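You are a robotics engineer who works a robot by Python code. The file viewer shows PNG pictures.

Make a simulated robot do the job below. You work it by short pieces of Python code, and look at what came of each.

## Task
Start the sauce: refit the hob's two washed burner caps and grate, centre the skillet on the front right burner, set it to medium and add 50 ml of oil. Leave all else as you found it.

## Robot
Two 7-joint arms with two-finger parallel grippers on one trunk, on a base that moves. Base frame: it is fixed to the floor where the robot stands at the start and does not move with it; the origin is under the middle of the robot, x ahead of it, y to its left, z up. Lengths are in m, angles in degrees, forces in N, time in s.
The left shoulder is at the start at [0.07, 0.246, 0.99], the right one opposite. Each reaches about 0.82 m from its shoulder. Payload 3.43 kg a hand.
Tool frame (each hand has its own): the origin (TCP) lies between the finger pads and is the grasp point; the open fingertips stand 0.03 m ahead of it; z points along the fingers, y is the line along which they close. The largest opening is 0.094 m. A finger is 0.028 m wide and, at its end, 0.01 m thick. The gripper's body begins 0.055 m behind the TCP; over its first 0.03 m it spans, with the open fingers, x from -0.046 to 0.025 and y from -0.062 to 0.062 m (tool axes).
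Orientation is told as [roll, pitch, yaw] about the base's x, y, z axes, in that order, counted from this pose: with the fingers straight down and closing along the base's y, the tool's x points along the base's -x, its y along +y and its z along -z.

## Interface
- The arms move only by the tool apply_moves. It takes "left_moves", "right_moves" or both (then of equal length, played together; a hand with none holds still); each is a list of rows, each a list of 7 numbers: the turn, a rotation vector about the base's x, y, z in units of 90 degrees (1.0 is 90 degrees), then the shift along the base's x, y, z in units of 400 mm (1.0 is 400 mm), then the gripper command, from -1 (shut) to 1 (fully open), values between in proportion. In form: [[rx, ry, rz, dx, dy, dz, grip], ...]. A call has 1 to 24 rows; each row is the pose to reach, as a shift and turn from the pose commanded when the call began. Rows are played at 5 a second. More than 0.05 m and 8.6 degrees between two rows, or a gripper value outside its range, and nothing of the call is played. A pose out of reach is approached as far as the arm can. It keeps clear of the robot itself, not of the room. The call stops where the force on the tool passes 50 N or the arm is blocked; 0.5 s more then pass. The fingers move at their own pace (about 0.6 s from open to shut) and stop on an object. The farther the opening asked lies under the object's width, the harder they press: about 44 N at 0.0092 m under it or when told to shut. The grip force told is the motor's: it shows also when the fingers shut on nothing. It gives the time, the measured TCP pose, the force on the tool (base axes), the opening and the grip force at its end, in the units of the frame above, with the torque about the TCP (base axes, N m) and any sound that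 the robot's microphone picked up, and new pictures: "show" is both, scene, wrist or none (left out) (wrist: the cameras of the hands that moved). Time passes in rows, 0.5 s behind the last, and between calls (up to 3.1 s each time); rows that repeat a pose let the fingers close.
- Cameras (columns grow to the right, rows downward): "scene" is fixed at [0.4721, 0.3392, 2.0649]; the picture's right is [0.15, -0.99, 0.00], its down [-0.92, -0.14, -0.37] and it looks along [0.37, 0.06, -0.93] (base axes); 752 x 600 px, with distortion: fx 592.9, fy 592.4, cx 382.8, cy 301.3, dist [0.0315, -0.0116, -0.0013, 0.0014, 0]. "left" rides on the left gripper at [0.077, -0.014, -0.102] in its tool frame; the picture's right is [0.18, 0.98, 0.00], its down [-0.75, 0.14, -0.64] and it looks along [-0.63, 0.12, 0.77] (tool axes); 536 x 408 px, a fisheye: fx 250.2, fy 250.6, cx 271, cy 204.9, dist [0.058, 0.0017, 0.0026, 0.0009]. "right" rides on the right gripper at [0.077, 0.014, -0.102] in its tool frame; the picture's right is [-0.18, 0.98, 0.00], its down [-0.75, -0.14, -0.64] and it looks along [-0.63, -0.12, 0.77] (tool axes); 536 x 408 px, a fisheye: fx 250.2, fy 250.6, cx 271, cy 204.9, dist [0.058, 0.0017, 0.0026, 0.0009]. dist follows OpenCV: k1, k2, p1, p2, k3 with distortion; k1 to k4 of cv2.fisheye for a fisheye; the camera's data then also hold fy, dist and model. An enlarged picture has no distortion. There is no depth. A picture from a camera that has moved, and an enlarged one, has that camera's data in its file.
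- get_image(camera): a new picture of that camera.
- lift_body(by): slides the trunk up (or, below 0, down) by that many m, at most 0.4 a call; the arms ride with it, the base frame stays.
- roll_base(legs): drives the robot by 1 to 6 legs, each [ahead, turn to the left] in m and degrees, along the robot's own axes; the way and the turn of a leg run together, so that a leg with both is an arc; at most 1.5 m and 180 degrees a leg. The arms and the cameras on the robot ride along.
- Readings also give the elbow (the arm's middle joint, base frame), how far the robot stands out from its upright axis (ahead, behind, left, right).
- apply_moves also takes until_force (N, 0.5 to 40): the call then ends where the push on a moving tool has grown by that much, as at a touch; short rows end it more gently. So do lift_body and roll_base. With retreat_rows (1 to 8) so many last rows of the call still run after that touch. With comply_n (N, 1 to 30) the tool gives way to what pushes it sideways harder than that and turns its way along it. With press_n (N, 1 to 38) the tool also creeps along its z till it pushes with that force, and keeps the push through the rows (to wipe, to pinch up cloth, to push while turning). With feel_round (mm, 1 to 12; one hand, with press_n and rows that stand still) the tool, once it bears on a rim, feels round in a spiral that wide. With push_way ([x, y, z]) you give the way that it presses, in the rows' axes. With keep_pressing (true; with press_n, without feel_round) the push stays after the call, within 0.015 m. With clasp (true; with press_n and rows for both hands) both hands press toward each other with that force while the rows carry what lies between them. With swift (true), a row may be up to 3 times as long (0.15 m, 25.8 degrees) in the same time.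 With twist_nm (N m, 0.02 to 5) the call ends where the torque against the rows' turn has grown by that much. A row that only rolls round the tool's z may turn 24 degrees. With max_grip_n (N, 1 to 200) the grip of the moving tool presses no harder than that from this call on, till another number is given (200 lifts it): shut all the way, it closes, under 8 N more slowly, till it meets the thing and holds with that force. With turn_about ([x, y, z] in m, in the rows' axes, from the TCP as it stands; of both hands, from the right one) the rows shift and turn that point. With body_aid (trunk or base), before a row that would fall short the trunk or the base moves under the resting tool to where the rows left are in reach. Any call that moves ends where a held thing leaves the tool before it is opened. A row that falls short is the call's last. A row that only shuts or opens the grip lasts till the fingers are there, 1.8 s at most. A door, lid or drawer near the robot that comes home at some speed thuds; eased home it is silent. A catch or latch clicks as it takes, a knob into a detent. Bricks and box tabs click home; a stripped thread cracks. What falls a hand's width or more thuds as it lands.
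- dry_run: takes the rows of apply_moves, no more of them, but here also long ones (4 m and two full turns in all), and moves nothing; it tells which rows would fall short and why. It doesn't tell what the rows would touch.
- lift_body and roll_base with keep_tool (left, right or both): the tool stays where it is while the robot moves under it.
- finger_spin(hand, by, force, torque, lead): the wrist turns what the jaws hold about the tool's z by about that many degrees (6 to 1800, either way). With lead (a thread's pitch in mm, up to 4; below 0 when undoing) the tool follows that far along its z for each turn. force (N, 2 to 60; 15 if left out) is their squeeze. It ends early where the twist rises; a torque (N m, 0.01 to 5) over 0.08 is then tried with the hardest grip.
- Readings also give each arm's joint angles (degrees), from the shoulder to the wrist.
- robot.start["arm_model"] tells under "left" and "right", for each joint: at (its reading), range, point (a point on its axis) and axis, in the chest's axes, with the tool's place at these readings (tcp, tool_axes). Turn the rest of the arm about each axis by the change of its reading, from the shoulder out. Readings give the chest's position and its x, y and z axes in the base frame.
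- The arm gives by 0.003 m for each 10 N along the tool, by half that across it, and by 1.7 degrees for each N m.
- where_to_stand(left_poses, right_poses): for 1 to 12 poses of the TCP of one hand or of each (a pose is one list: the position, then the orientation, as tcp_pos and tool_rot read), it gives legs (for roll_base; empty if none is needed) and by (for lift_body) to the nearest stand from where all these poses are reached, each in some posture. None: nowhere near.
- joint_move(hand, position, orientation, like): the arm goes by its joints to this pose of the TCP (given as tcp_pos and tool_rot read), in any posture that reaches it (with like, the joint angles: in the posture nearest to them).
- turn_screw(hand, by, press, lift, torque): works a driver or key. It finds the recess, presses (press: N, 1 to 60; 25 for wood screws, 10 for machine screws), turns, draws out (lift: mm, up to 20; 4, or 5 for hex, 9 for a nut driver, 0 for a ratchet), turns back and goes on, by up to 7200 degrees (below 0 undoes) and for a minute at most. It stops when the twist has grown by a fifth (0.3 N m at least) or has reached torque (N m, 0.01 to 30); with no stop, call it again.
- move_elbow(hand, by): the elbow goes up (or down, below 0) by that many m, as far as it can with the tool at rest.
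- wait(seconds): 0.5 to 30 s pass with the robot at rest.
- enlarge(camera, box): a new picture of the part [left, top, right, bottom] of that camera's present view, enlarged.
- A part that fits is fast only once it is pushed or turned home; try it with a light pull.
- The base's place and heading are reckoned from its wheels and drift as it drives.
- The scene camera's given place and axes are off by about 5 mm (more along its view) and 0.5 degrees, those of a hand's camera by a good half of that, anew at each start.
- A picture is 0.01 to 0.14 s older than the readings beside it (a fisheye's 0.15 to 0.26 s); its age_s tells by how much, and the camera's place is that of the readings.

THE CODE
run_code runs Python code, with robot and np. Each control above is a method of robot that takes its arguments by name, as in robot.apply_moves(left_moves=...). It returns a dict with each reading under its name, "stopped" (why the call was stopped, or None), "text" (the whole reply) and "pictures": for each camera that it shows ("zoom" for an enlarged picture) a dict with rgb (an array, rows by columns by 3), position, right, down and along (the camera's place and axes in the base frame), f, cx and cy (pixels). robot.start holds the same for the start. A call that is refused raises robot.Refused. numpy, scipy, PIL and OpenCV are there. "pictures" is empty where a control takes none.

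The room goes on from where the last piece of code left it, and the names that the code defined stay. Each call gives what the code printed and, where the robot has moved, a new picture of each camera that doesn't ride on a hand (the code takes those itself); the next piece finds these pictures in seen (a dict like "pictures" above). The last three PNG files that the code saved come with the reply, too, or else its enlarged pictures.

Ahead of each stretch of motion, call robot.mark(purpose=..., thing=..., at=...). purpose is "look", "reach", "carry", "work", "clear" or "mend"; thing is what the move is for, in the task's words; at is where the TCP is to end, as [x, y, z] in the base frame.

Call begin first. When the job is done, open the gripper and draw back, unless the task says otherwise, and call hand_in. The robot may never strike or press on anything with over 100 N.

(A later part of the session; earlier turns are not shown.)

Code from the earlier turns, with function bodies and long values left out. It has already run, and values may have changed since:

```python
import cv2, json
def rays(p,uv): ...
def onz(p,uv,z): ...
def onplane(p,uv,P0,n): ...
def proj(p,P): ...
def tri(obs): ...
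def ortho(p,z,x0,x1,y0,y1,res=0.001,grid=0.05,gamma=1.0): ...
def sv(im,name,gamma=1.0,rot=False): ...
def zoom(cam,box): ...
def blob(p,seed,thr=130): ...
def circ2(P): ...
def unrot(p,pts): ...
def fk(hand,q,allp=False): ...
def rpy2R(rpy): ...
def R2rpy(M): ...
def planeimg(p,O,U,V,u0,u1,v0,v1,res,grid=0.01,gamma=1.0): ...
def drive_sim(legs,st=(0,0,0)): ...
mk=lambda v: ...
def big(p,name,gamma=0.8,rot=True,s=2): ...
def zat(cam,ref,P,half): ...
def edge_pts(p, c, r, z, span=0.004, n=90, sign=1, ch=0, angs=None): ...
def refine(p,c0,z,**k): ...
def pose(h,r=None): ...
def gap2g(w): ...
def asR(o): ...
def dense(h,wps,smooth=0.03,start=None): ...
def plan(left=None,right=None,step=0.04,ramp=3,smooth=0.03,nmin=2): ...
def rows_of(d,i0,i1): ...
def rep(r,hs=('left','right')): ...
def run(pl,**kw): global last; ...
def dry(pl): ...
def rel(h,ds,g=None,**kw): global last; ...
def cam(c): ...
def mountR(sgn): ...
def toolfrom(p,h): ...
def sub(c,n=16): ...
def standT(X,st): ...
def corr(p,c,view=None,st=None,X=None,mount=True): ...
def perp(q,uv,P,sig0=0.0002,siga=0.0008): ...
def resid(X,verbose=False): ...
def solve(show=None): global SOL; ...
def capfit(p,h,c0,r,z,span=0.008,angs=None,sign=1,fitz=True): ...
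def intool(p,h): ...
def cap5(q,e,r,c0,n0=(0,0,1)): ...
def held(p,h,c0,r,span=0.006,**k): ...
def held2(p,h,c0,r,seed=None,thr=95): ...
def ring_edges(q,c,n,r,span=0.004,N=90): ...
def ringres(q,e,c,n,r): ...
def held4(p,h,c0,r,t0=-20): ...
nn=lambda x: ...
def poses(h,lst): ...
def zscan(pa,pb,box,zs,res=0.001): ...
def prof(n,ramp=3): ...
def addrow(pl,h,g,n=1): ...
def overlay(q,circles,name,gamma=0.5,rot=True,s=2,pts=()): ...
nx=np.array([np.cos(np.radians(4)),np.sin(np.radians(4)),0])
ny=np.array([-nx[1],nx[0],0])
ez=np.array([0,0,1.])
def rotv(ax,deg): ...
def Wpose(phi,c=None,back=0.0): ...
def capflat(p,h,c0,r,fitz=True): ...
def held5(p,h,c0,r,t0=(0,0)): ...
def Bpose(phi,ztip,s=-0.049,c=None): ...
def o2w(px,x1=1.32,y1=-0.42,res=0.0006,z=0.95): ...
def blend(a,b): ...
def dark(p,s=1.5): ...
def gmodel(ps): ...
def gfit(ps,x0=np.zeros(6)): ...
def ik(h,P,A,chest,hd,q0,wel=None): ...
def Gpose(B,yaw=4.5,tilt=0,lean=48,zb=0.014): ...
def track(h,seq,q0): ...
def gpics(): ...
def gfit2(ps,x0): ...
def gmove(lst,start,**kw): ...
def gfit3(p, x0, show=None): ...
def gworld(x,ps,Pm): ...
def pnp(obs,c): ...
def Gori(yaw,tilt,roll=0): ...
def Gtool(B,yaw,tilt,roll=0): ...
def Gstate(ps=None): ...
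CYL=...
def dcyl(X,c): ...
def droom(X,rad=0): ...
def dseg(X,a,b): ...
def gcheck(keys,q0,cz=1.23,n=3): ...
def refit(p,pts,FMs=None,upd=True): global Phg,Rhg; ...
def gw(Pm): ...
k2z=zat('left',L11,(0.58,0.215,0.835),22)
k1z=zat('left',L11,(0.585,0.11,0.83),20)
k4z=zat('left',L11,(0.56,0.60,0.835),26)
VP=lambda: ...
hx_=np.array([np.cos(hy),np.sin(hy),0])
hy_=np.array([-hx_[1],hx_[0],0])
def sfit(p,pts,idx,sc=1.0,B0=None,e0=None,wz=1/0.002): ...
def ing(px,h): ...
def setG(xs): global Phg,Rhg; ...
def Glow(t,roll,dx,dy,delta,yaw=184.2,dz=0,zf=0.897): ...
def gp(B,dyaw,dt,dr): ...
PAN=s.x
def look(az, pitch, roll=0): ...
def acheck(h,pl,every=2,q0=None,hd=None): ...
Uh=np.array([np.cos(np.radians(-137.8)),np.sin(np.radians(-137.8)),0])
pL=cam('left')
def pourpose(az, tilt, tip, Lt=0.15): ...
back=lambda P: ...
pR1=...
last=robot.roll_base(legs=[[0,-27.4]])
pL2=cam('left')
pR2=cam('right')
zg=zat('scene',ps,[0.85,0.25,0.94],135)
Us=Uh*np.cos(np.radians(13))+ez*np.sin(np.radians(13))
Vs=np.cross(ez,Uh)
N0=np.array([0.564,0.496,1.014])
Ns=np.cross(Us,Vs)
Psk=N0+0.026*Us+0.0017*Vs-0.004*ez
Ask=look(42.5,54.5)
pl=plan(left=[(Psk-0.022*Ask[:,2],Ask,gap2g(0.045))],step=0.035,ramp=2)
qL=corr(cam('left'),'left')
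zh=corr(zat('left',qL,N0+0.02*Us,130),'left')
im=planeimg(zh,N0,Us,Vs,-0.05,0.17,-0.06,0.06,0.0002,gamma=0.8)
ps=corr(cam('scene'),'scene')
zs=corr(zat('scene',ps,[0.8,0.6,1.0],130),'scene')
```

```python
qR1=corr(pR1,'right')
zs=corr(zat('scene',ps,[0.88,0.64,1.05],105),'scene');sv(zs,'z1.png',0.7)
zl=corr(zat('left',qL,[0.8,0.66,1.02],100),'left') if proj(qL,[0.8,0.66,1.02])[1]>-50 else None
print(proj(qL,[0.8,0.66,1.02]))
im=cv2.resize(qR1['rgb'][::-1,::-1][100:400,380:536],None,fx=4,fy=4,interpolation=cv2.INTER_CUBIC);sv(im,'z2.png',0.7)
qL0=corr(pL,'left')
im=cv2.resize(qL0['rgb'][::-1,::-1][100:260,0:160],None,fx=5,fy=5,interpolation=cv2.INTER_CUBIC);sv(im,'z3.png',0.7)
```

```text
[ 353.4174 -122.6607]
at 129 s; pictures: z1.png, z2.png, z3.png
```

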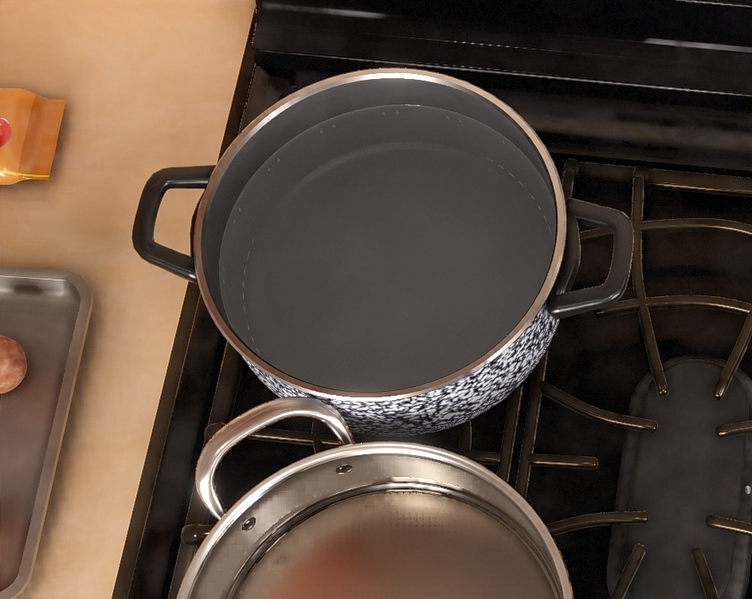

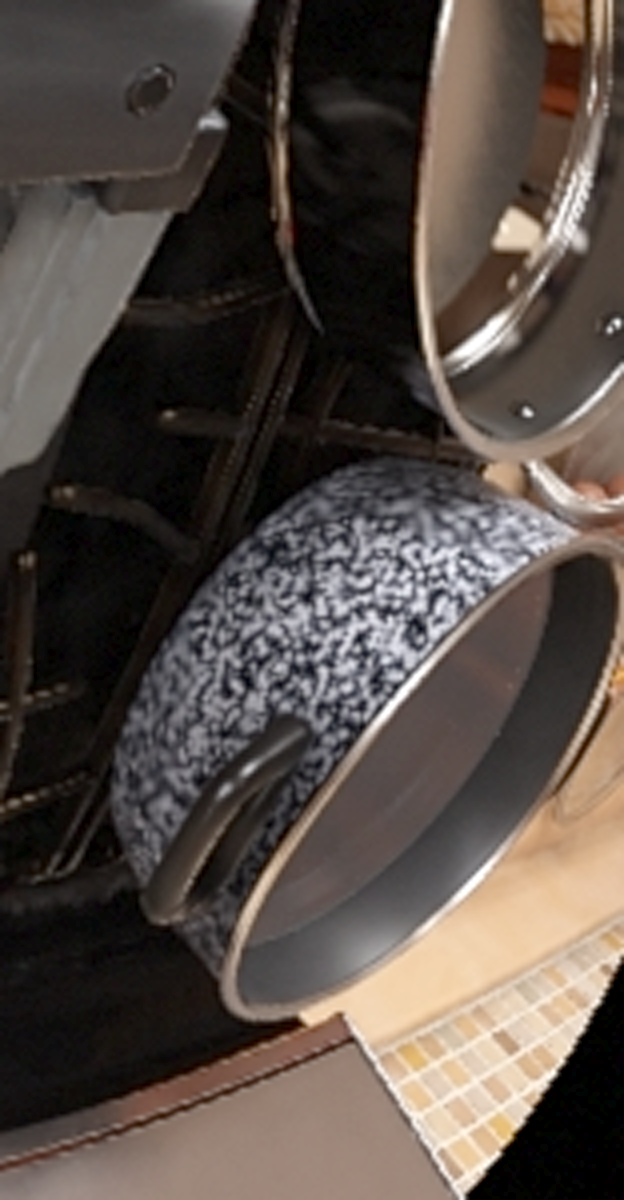

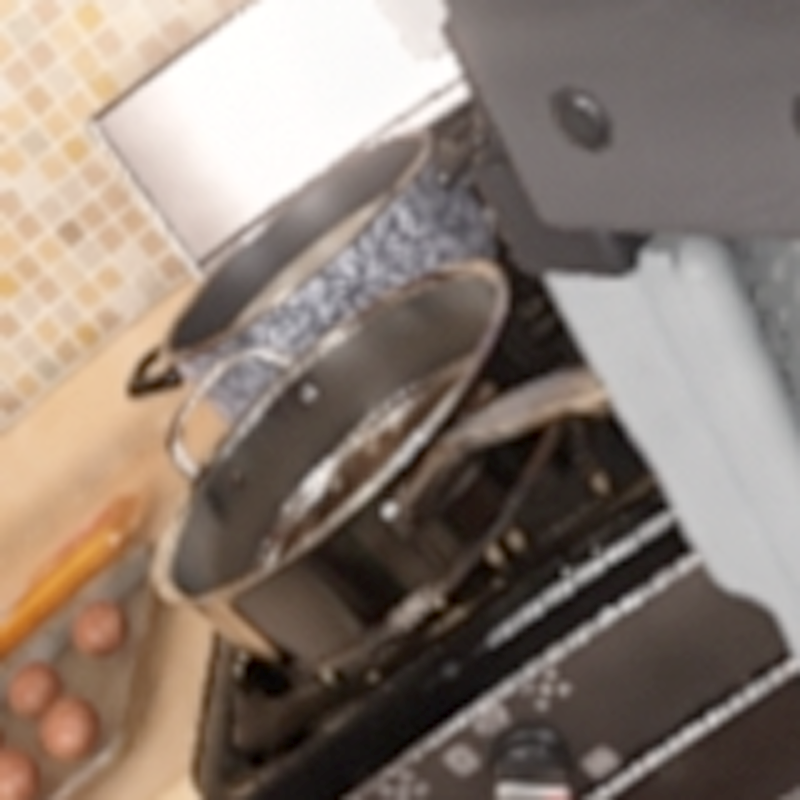

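```python
ptsS=np.array([(400,68),(300,90),(230,145),(194,230),(215,322),(280,385),(370,401),(470,377),(535,318),(566,225),(545,146),(480,89)],float)
ptsR=np.array([(225,985),(240,925),(312,780),(400,672),(490,590),(585,536),(612,680),(555,795),(440,925),(330,1000),(262,1022)],float)
ptsR=unrot(qR1,(ptsR+0.5)/4-0.5+[380,100])
for z in (1.04,1.05,1.06,1.07,1.08):
    print(z,circ2(onz(zs,ptsS,z)),circ2(onz(qR1,ptsR,z)))
hs=np.array([(352,440),(338,412),(310,398),(280,398),(245,412),(215,438),(197,470),(200,500)],float)
hl=unrot(qL0,(np.array([(285,360),(262,347),(238,348),(205,380),(178,412),(168,440),(185,475)],float)+0.5)/5-0.5+[0,100])
for z in (1.01,1.02,1.03): print(z,onz(zs,hs,z).round(3)[:,:2].tolist(),'\n   ',onz(qL0,hl,z).round(3)[:,:2].tolist())
```

```text
1.04 (array([0.9345, 0.6527, 0.1238]), np.float64(0.0003513672976943119)) (array([0.9446, 0.6831, 0.1366]), np.float64(0.0013515867538615167))
1.05 (array([0.93  , 0.6497, 0.1226]), np.float64(0.0003480361050216818)) (array([0.9336, 0.6527, 0.1279]), np.float64(0.001282655768415103))
1.06 (array([0.9255, 0.6466, 0.1214]), np.float64(0.0003447045210920874)) (array([0.9225, 0.6223, 0.1192]), np.float64(0.0012151371453118648))
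1.07 (array([0.9209, 0.6436, 0.1202]), np.float64(0.00034137249017173604)) (array([0.9115, 0.5918, 0.1105]), np.float64(0.001148995470016373))
1.08 (array([0.9164, 0.6405, 0.119 ]), np.float64(0.00033803995519830765)) (array([0.9004, 0.5614, 0.1018]), np.float64(0.0010841659673568732))
1.01 [[0.796, 0.643], [0.813, 0.657], [0.819, 0.677], [0.816, 0.697], [0.803, 0.717], [0.782, 0.731], [0.758, 0.736], [0.739, 0.729]] 
    [[0.828, 0.661], [0.885, 0.695], [0.921, 0.727], [0.905, 0.756], [0.881, 0.776], [0.842, 0.773], [0.76, 0.732]]
1.02 [[0.793, 0.64], [0.81, 0.654], [0.816, 0.674], [0.813, 0.693], [0.799, 0.713], [0.779, 0.727], [0.756, 0.733], [0.737, 0.725]] 
    [[0.795, 0.645], [0.85, 0.678], [0.884, 0.709], [0.869, 0.736], [0.846, 0.755], [0.808, 0.753], [0.729, 0.714]]
1.03 [[0.79, 0.637], [0.807, 0.651], [0.813, 0.671], [0.81, 0.69], [0.796, 0.71], [0.776, 0.724], [0.753, 0.729], [0.734, 0.721]] 
    [[0.761, 0.629], [0.814, 0.661], [0.847, 0.69], [0.832, 0.716], [0.81, 0.735], [0.774, 0.732], [0.699, 0.695]]
at 129 s; pictures: none, as the robot has not moved
```

```python
CYL['pot']=(0.93,0.65,0.123,1.052)
P0,A0=pose('left');d=0.0235*Ask[:,2]+0.0015*Vs
r=rel('left',[d*f for f in (0.2,0.4,0.6,0.75,0.88,1.0)],gap2g(0.036),until_force=2.5)
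r=rel('left',[[0,0,0]],-1,max_grip_n=200)
qL=corr(cam('left'),'left');big(qL,'l0.png',0.7);qLg=qL
zh=corr(zat('left',qL,N0+0.02*Us,130),'left');zhg=zh
im=planeimg(zh,N0,Us,Vs,-0.05,0.1,-0.06,0.06,0.0002,gamma=0.8);sv(im,'h.png')
```

```text
t 131.0 stopped: stopped in row 6 (left hand): the force on the tool changed by as much as was asked; the commanded pose now lies on the row's line, as far along as the tool got
  left [0.5463, 0.477, 1.0186] [0.3, 35.1, -137.2] F [-0.1, 0.4, -0.6] M [0.0, 0.02, 0.01] gap 0.036 0.0 q [87.2, 38.0, 84.7, 76.5, -88.8, -58.1, -139.8] el [0.1735, 0.2406, 1.2127]
  | left joints allow a turn about the tool's z of: [30.0, -310.0]
  | trunk travel left (down, up): [-0.812, 0.028]
  | stopped in row 6 (left hand): the force on the tool changed by as much as was asked; the commanded pose now lies on the row's line, as far along as the tool got
t 131.6 stopped: None
  left [0.546, 0.4771, 1.0185] [0.3, 35.1, -137.2] F [0.2, 1.8, 1.5] M [0.02, 0.05, 0.06] gap 0.0273 44.0 q [87.3, 38.1, 84.6, 76.6, -88.9, -58.1, -139.5] el [0.1735, 0.2406, 1.2127]
  | left_mean force: [-0.5, 0.74, 0.85]
  | right_mean force: [0.27, 0.12, 0.17]
  | left joints allow a turn about the tool's z of: [30.0, -310.0]
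  | trunk travel left (down, up): [-0.812, 0.028]
at 132 s; pictures: scene, l0.png, h.png
```

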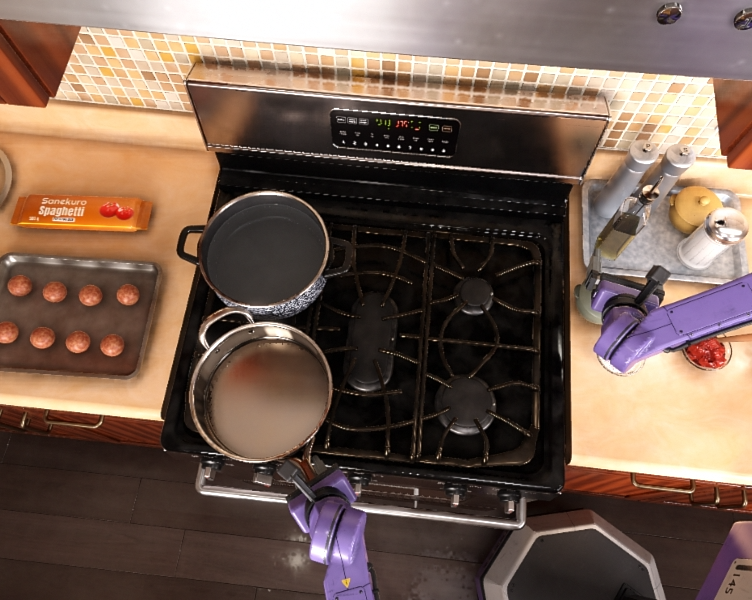

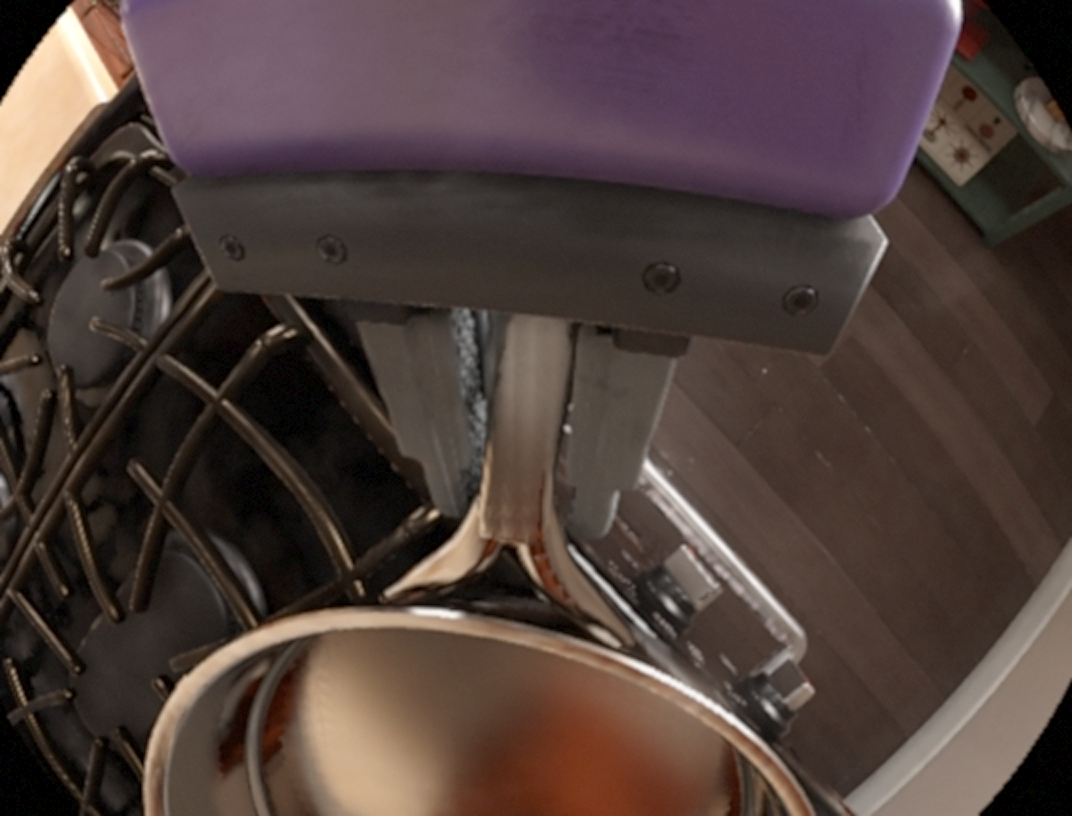

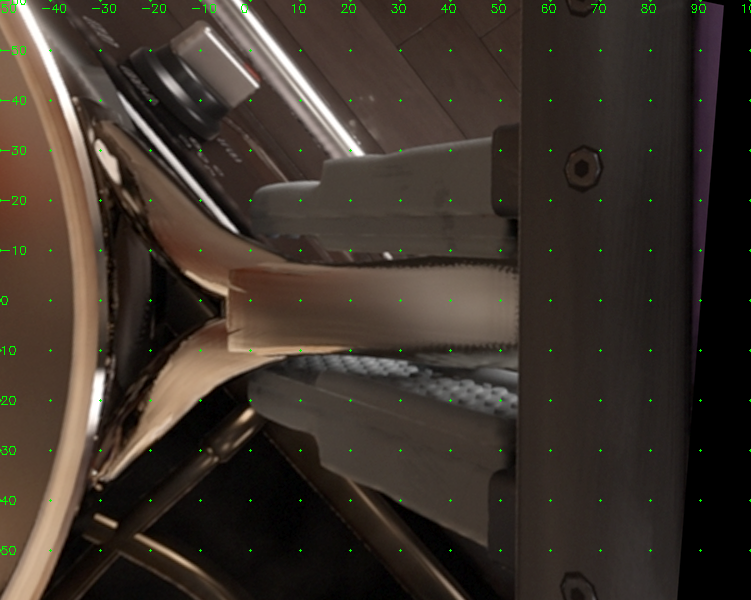

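```python
Pg,Ag=pose('left');Pg=Pg.copy();Ag=Ag.copy()
PT=np.array([0.7327,0.2252])
up=lambda a,A:rotv(A[:,1]*np.sign((rotv(A[:,1],1)@A[:,2])[2]-A[2,2]),a)@A
print(R2rpy(up(3.5,Ag)))
robot.mark(purpose='carry',thing='skillet',at=[0.63,0.083,1.0185])
lst=[(Pg+[-0.003,-0.001,0.002],up(0.7,Ag),-1),(Pg+[-0.008,-0.003,0.004],up(1.6,Ag),-1),(Pg+[-0.012,-0.006,0.007],up(2.6,Ag),-1),(Pg+[-0.014,-0.008,0.009],up(3.5,Ag),-1)]
r=run(poses('left',lst))
qL=corr(cam('left'),'left');big(qL,'l0.png',0.7)
sv(cv2.resize(blend(qLg['rgb'],qL['rgb']) if False else np.dstack([qLg['rgb'][...,1],qL['rgb'][...,1],qL['rgb'][...,1]]),None,fx=2,fy=2),'b.png',0.7,True)
```

```text
[   0.3141   38.5999 -137.1766]
rows 4
t 132.9 stopped: None
  left [0.5329, 0.4674, 1.02] [0.1, 35.5, -137.5] F [0.2, -0.5, -12.2] M [-1.24, 1.37, -0.02] gap 0.0273 44.4 q [88.2, 42.0, 83.7, 82.2, -90.2, -57.8, -137.7] el [0.1538, 0.2374, 1.2209]
  | left joints allow a turn about the tool's z of: [30.0, -310.0]
  | trunk travel left (down, up): [-0.812, 0.028]
at 133 s; pictures: scene, l0.png, b.png
```

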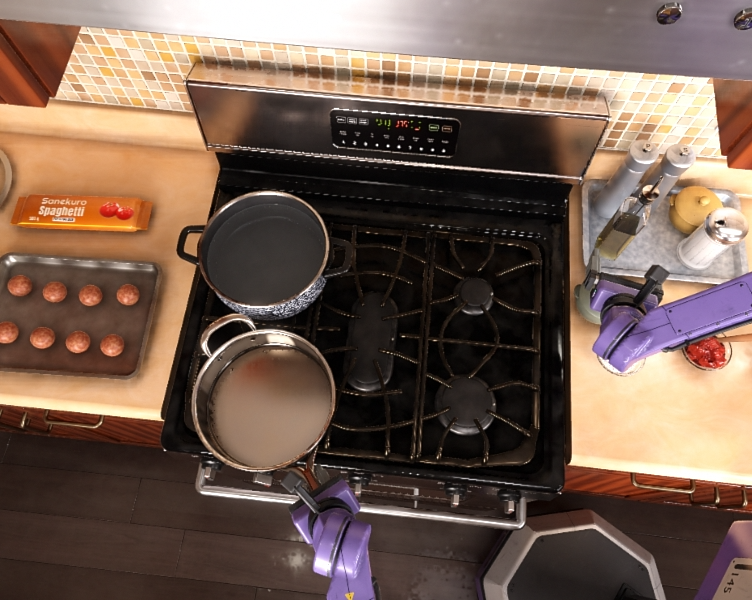

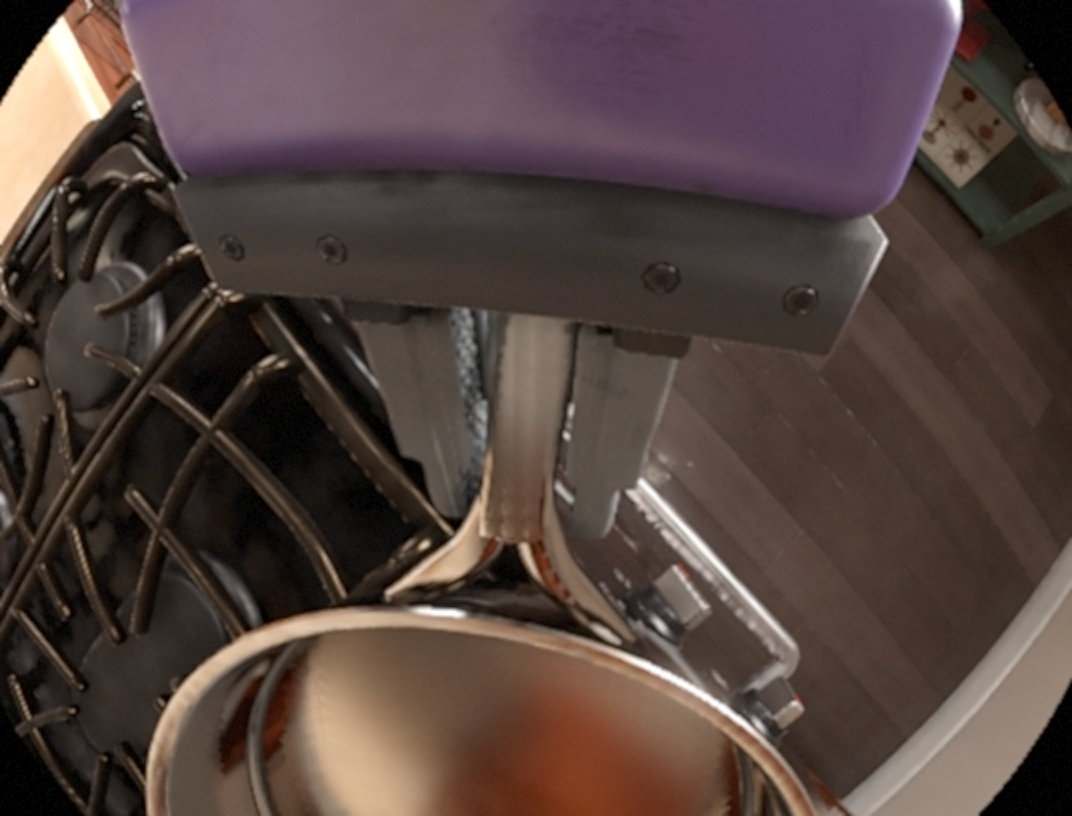

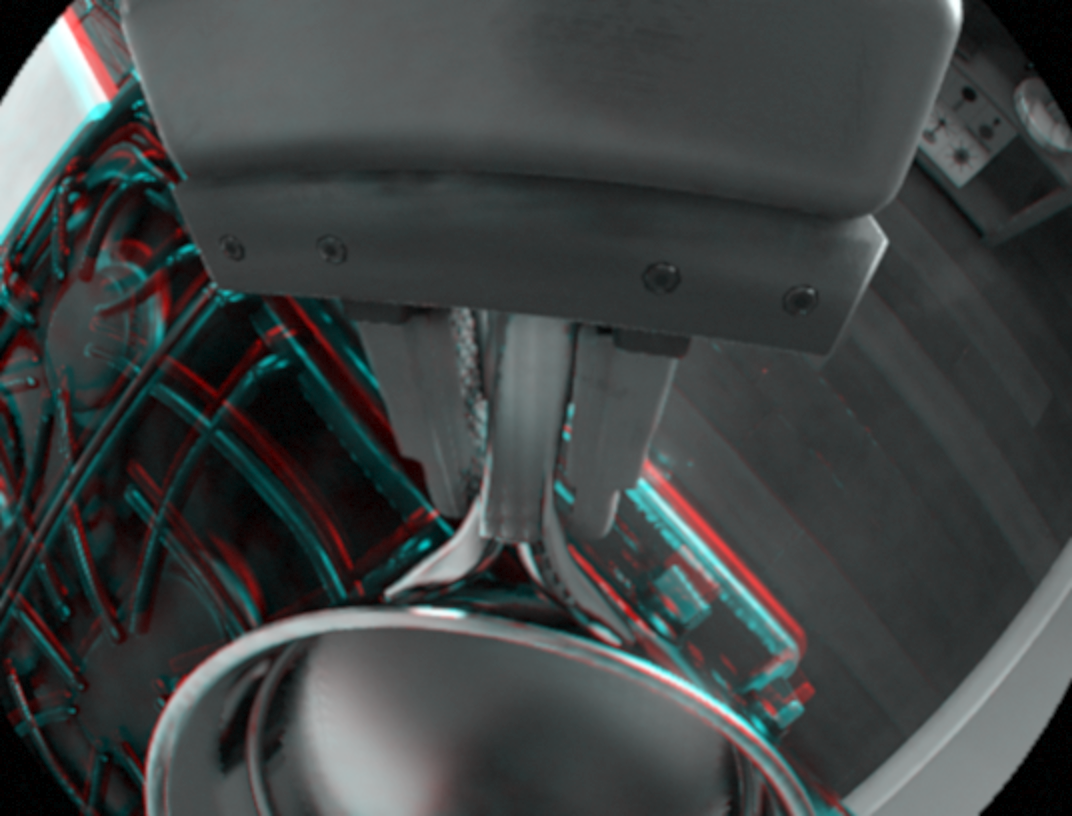

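```python
ps=corr(cam('scene'),'scene')
zs=corr(zat('scene',ps,[0.659,0.588,1.015],85),'scene')
zb_=corr(zat('scene',ps,[0.7327,0.2252,0.925],60),'scene')
P1,A1=pose('left');c_t=Ag.T@(np.array([0.6724,0.5973,1.014])-Pg);c1=P1+A1@c_t;print(c1)
overlay(zs,[(c1,0.1254,(0,255,0))],'z1.png',0.8,False,1)
overlay(zb_,[((0.7327,0.2252,0.925),0.048,(0,255,0))],'z2.png',0.7,False,1)
```

```text
[0.6597 0.5872 1.0167]
at 133 s; pictures: z1.png, z2.png
```

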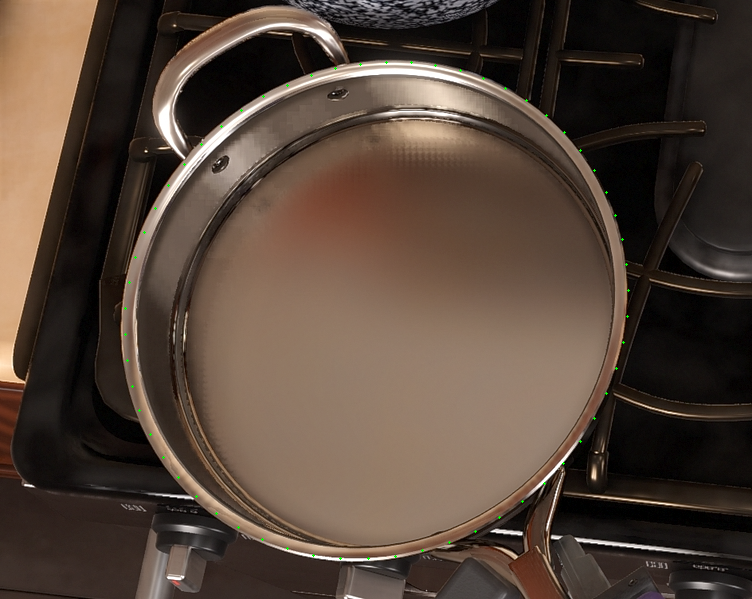

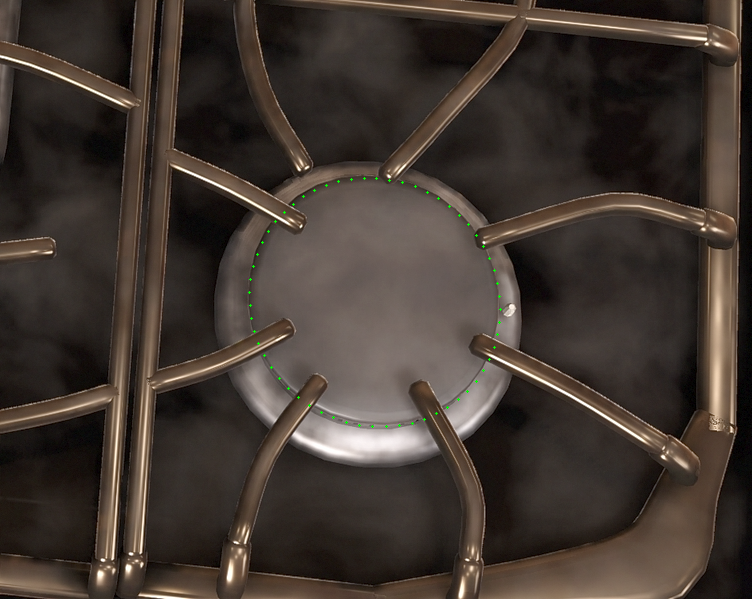

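```python
c1=np.array([0.6597,0.588,1.0167]);Ry=rotv(ez,12)
Pend=np.r_[PT,c1[2]]+Ry@(P1-c1);print(Pend)
wp=[(P1+[-0.002,-0.03,0.022],A1,-1),(P1+[0.012,-0.12,0.032],rotv(ez,3)@A1,-1),(Pend+[-0.012,0.04,0.03],rotv(ez,11)@A1,-1),(Pend+[0,0,0.01],Ry@A1,-1)]
pl=plan(left=wp,step=0.036,ramp=3,smooth=0.02);dry(pl);print(pl['left']['P'].round(3))
robot.mark(purpose='carry',thing='skillet',at=[float(x) for x in Pend])
r=run(pl)
ps=corr(cam('scene'),'scene');zs=corr(zat('scene',ps,[0.7327,0.2252,1.02],85),'scene')
P2,A2=pose('left');c2=P2+A2@A1.T@(c1-P1);print(c2)
overlay(zs,[(np.r_[PT,c2[2]],0.1254,(0,255,0))],'z1.png',0.8,False,1)
qL=corr(cam('left'),'left')
sv(cv2.resize(np.dstack([qLg['rgb'][...,1],qL['rgb'][...,1],qL['rgb'][...,1]]),None,fx=2,fy=2),'b.png',0.7,True)
```

```text
[0.6337 0.0809 1.02  ]
rows 15 every row is in reach
[[0.532 0.458 1.027]
 [0.531 0.439 1.04 ]
 [0.536 0.406 1.046]
 [0.541 0.372 1.049]
 [0.548 0.338 1.052]
 [0.559 0.305 1.052]
 [0.57  0.272 1.051]
 [0.582 0.239 1.051]
 [0.593 0.206 1.051]
 [0.604 0.174 1.05 ]
 [0.615 0.141 1.05 ]
 [0.625 0.109 1.044]
 [0.631 0.091 1.035]
 [0.633 0.082 1.031]
 [0.634 0.081 1.03 ]]
rows 15
t 137.2 stopped: None
  left [0.632, 0.0797, 1.0336] [0.5, 38.3, -125.3] F [0.0, 0.6, -11.9] M [-1.52, 1.14, -0.03] gap 0.0273 43.9 q [98.3, 6.4, 77.0, 119.1, -93.0, -104.6, -37.4] el [0.3273, 0.2102, 1.2659]
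  | left joints allow a turn about the tool's z of: [130.0, -210.0]
  | trunk travel left (down, up): [-0.812, 0.028]
[0.731  0.2239 1.0388]
at 137 s; pictures: scene, z1.png, b.png
```

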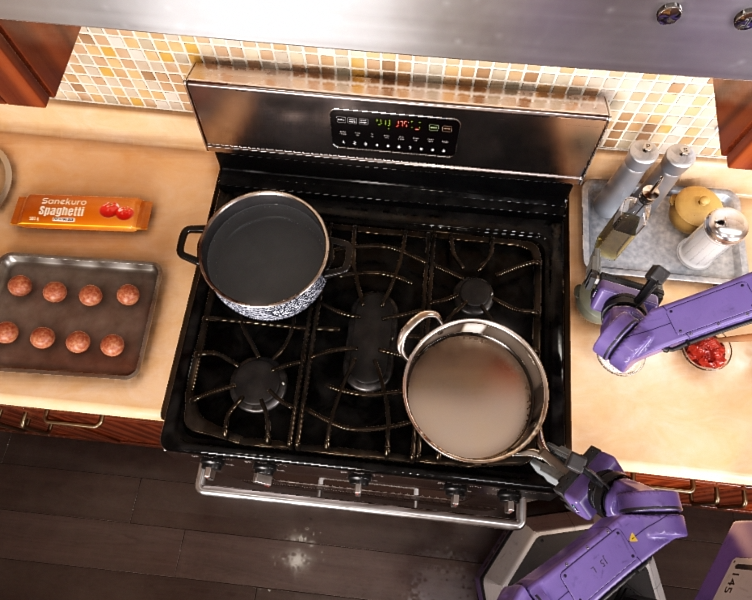

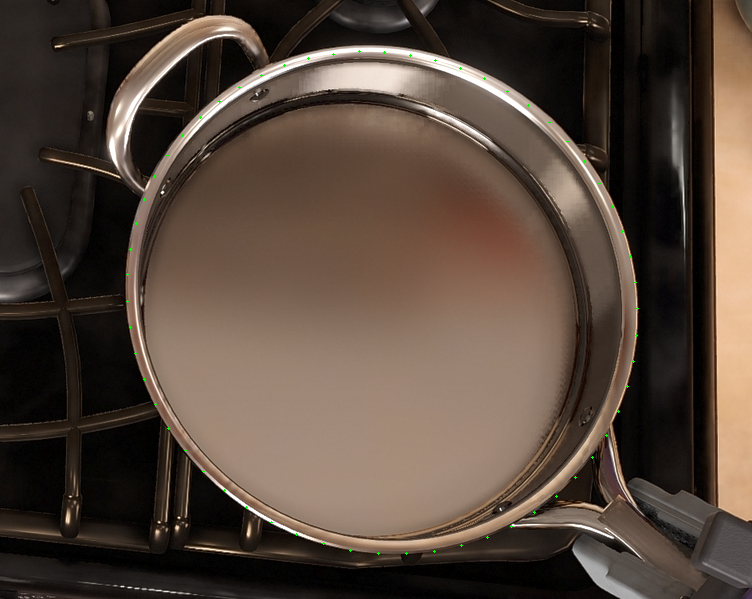

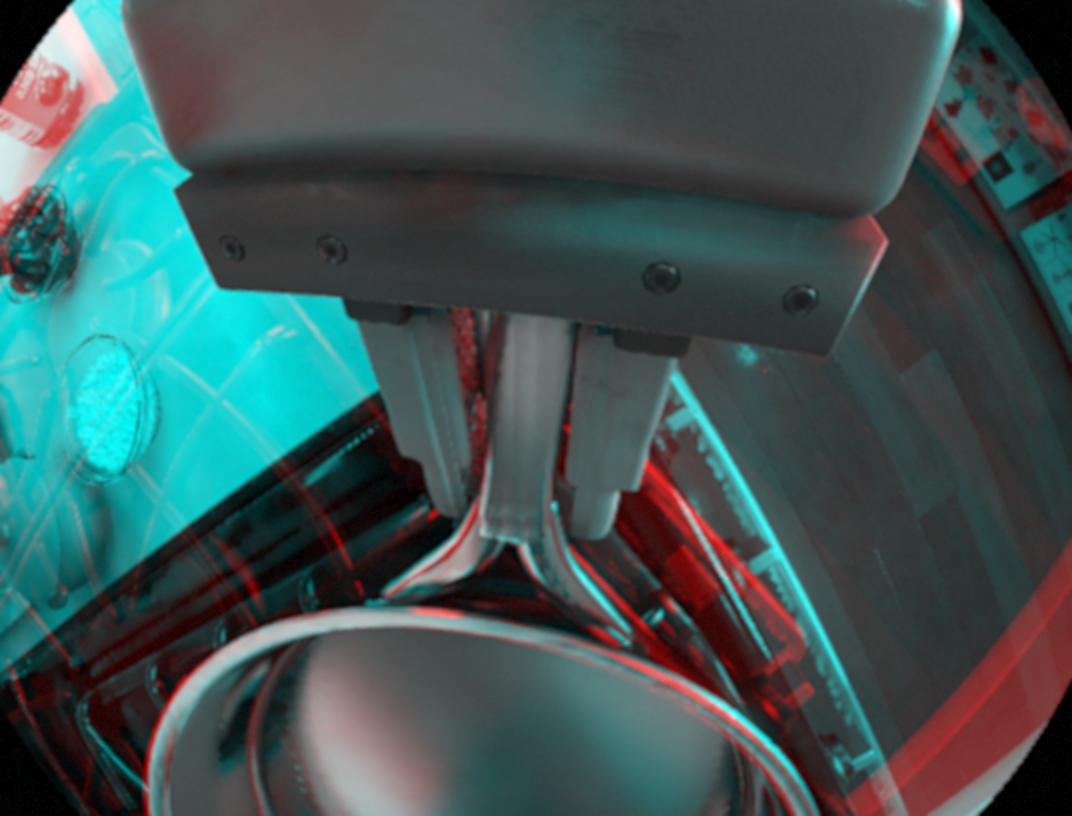

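```python
P2,A2=pose('left')
lst=[(P2+[0,0,-dz],up(-a,A2),-1) for dz,a in ((0.004,1.5),(0.010,2.9),(0.014,3.3),(0.017,3.5),(0.019,3.5))]
r=run(poses('left',lst))
ps=corr(cam('scene'),'scene');zs=corr(zat('scene',ps,[0.7327,0.2252,1.02],85),'scene')
overlay(zs,[(np.r_[PT,1.014],0.1254,(0,255,0))],'z1.png',0.8,False,1)
zk=corr(zat('scene',ps,[0.57,0.14,0.84],50),'scene');sv(zk,'z2.png',0.7)
```

```text
rows 5
t 138.5 stopped: None
  left [0.6321, 0.0781, 1.018] [-0.6, 36.3, -125.6] F [0.2, 0.4, -5.2] M [-0.99, 0.94, -0.02] gap 0.0273 44.2 q [96.3, 6.0, 76.3, 117.5, -92.9, -104.2, -38.5] el [0.3284, 0.2095, 1.2561]
  | left joints allow a turn about the tool's z of: [130.0, -210.0]
  | trunk travel left (down, up): [-0.812, 0.028]
at 139 s; pictures: scene, z1.png, z2.png
```

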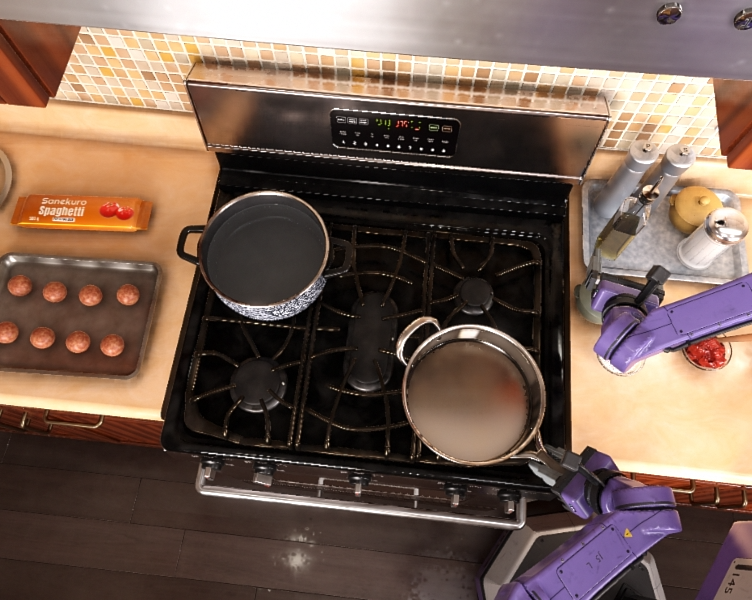

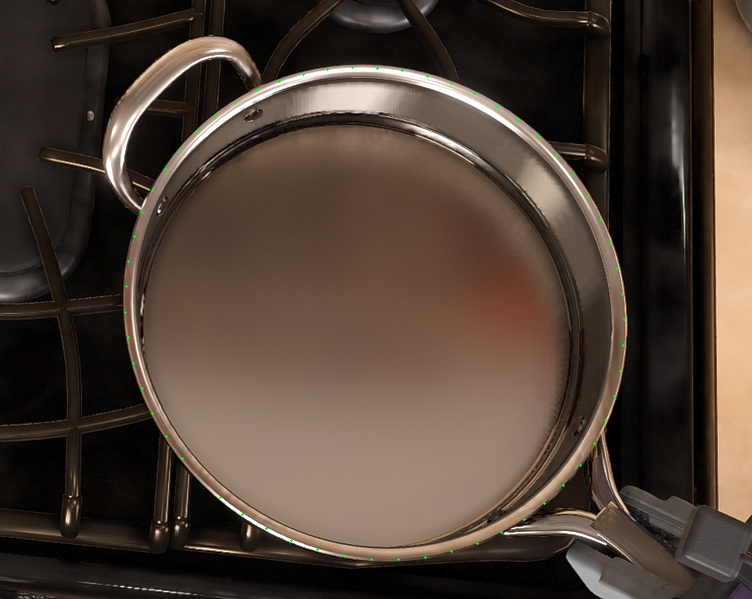

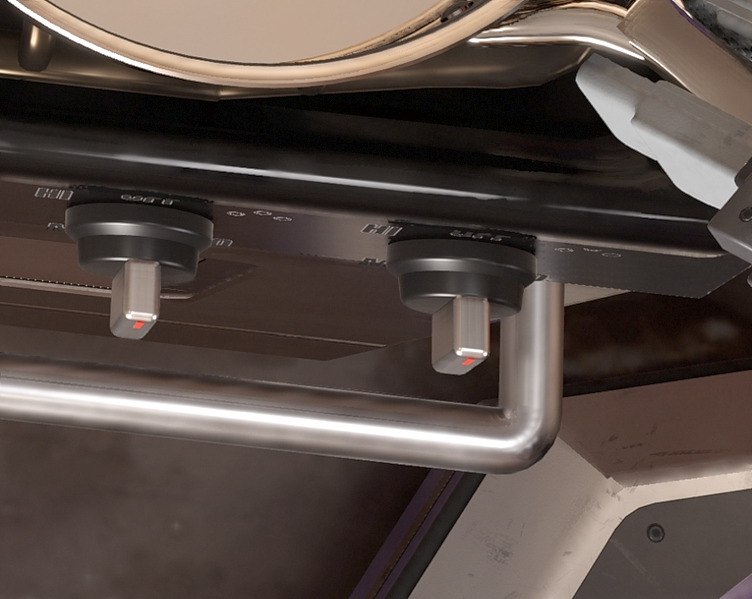

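```python
zkS=zk
print([k for k in SOL.keys()], nx,ny,hx_,hy_)
for n,k in (('k1',k1z),('k2',k2z),('k4',k4z)):
    print(n,k['rgb'].shape,k['position'],k['f']);sv(k,n+'.png',0.7,True)
```

```text
['scene', 'left', 'right', 'st0', 'c1', 'c2', 'b1', 'b2', 'i1', 'i2', 'k1', 'k2', 'hole', 'fing', 'rho', 'L1', 'L2', 'L3', 'R1', 'R2', 'R3', 'L4', 'st3', 'R13', 'L11', 'rj'] [0.9976 0.0698 0.    ] [-0.0698  0.9976  0.    ] [0.9966 0.0819 0.    ] [-0.0819  0.9966  0.    ]
k1 (536, 536, 3) [0.0241 0.2791 1.2539] 1999.5
k2 (536, 536, 3) [0.0241 0.2791 1.2539] 1999.5
k4 (536, 536, 3) [0.0241 0.2791 1.2539] 1666.3
at 139 s; pictures: k1.png, k2.png, k4.png
```

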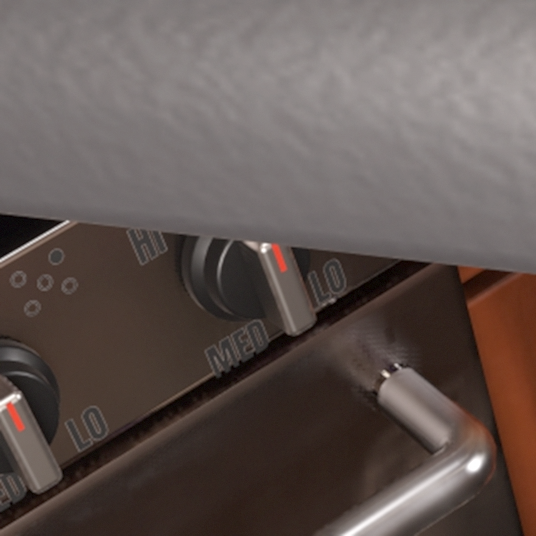

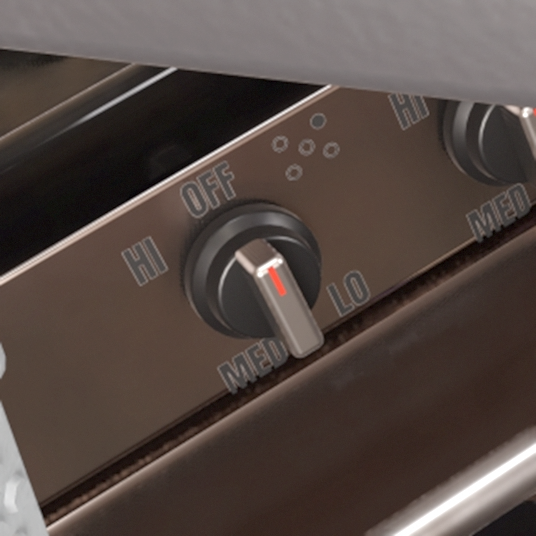

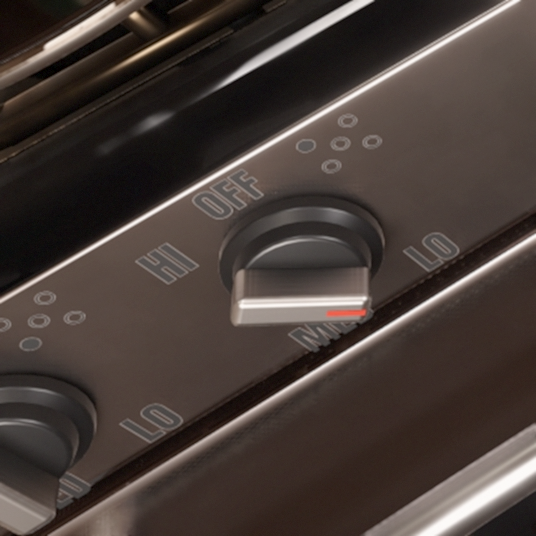

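```python
K1=corr(k1z,'left','L11');K2=corr(k2z,'left','L11');K4=corr(k4z,'left','L11')
def t2(K,a,b):
    X,e=tri([(K,unrot(K,[a])),(zkS,np.array([b],float))]);print(X.round(4),e);return X
a1=t2(K1,(274,245),(470,358));a2=t2(K1,(283,271),(465,365));a3=t2(K1,(302,331),(449,374))
n1=t2(K2,(272,267),(140,322));n2=t2(K2,(282,295),(136,329));n3=t2(K2,(311,352),(126,338))
l1=t2(K1,(147,243),(381,230));l2=t2(K2,(145,260),(53,193));l3=t2(K2,(208,190),(148,198))
print(np.degrees(np.arctan2(a1[0]-n1[0],n1[1]-a1[1])),np.degrees(np.arctan2(l1[0]-l2[0],l2[1]-l1[1])))
O=(l1+l2+l3)/3;O=O+hy_*((n1-O)@hy_);O[2]=0.838;print(O)
sv(planeimg(K2,O,-hy_,-ez,-0.07,0.07,-0.06,0.06,0.0002,gamma=0.7),'d1.png')
O2=O+hy_*0.405
sv(planeimg(K4,O2,-hy_,-ez,-0.07,0.07,-0.06,0.06,0.0002,gamma=0.7),'d2.png')
sv(ortho(zkS,0.854,0.5,0.63,0.05,0.26,0.0002,0.01,0.7),'d3.png')
```

```text
[0.5566 0.1115 0.8573] [0.0002, 0.0002]
[0.555  0.1114 0.8473] [0.0006, 0.0006]
[0.553  0.1118 0.8222] [0.001, 0.001]
[0.5493 0.2155 0.8584] [0.0002, 0.0002]
[0.5476 0.216  0.8479] [0.0005, 0.0005]
[0.5458 0.216  0.8226] [0.0003, 0.0003]
[0.5902 0.1438 0.8588] [0.0005, 0.0005]
[0.5833 0.2482 0.8602] [0.0002, 0.0002]
[0.586  0.2191 0.8707] [0.0002, 0.0002]
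4.033115386286946 3.8149156016777495
[0.5853 0.2185 0.838 ]
at 139 s; pictures: d1.png, d2.png, d3.png
```

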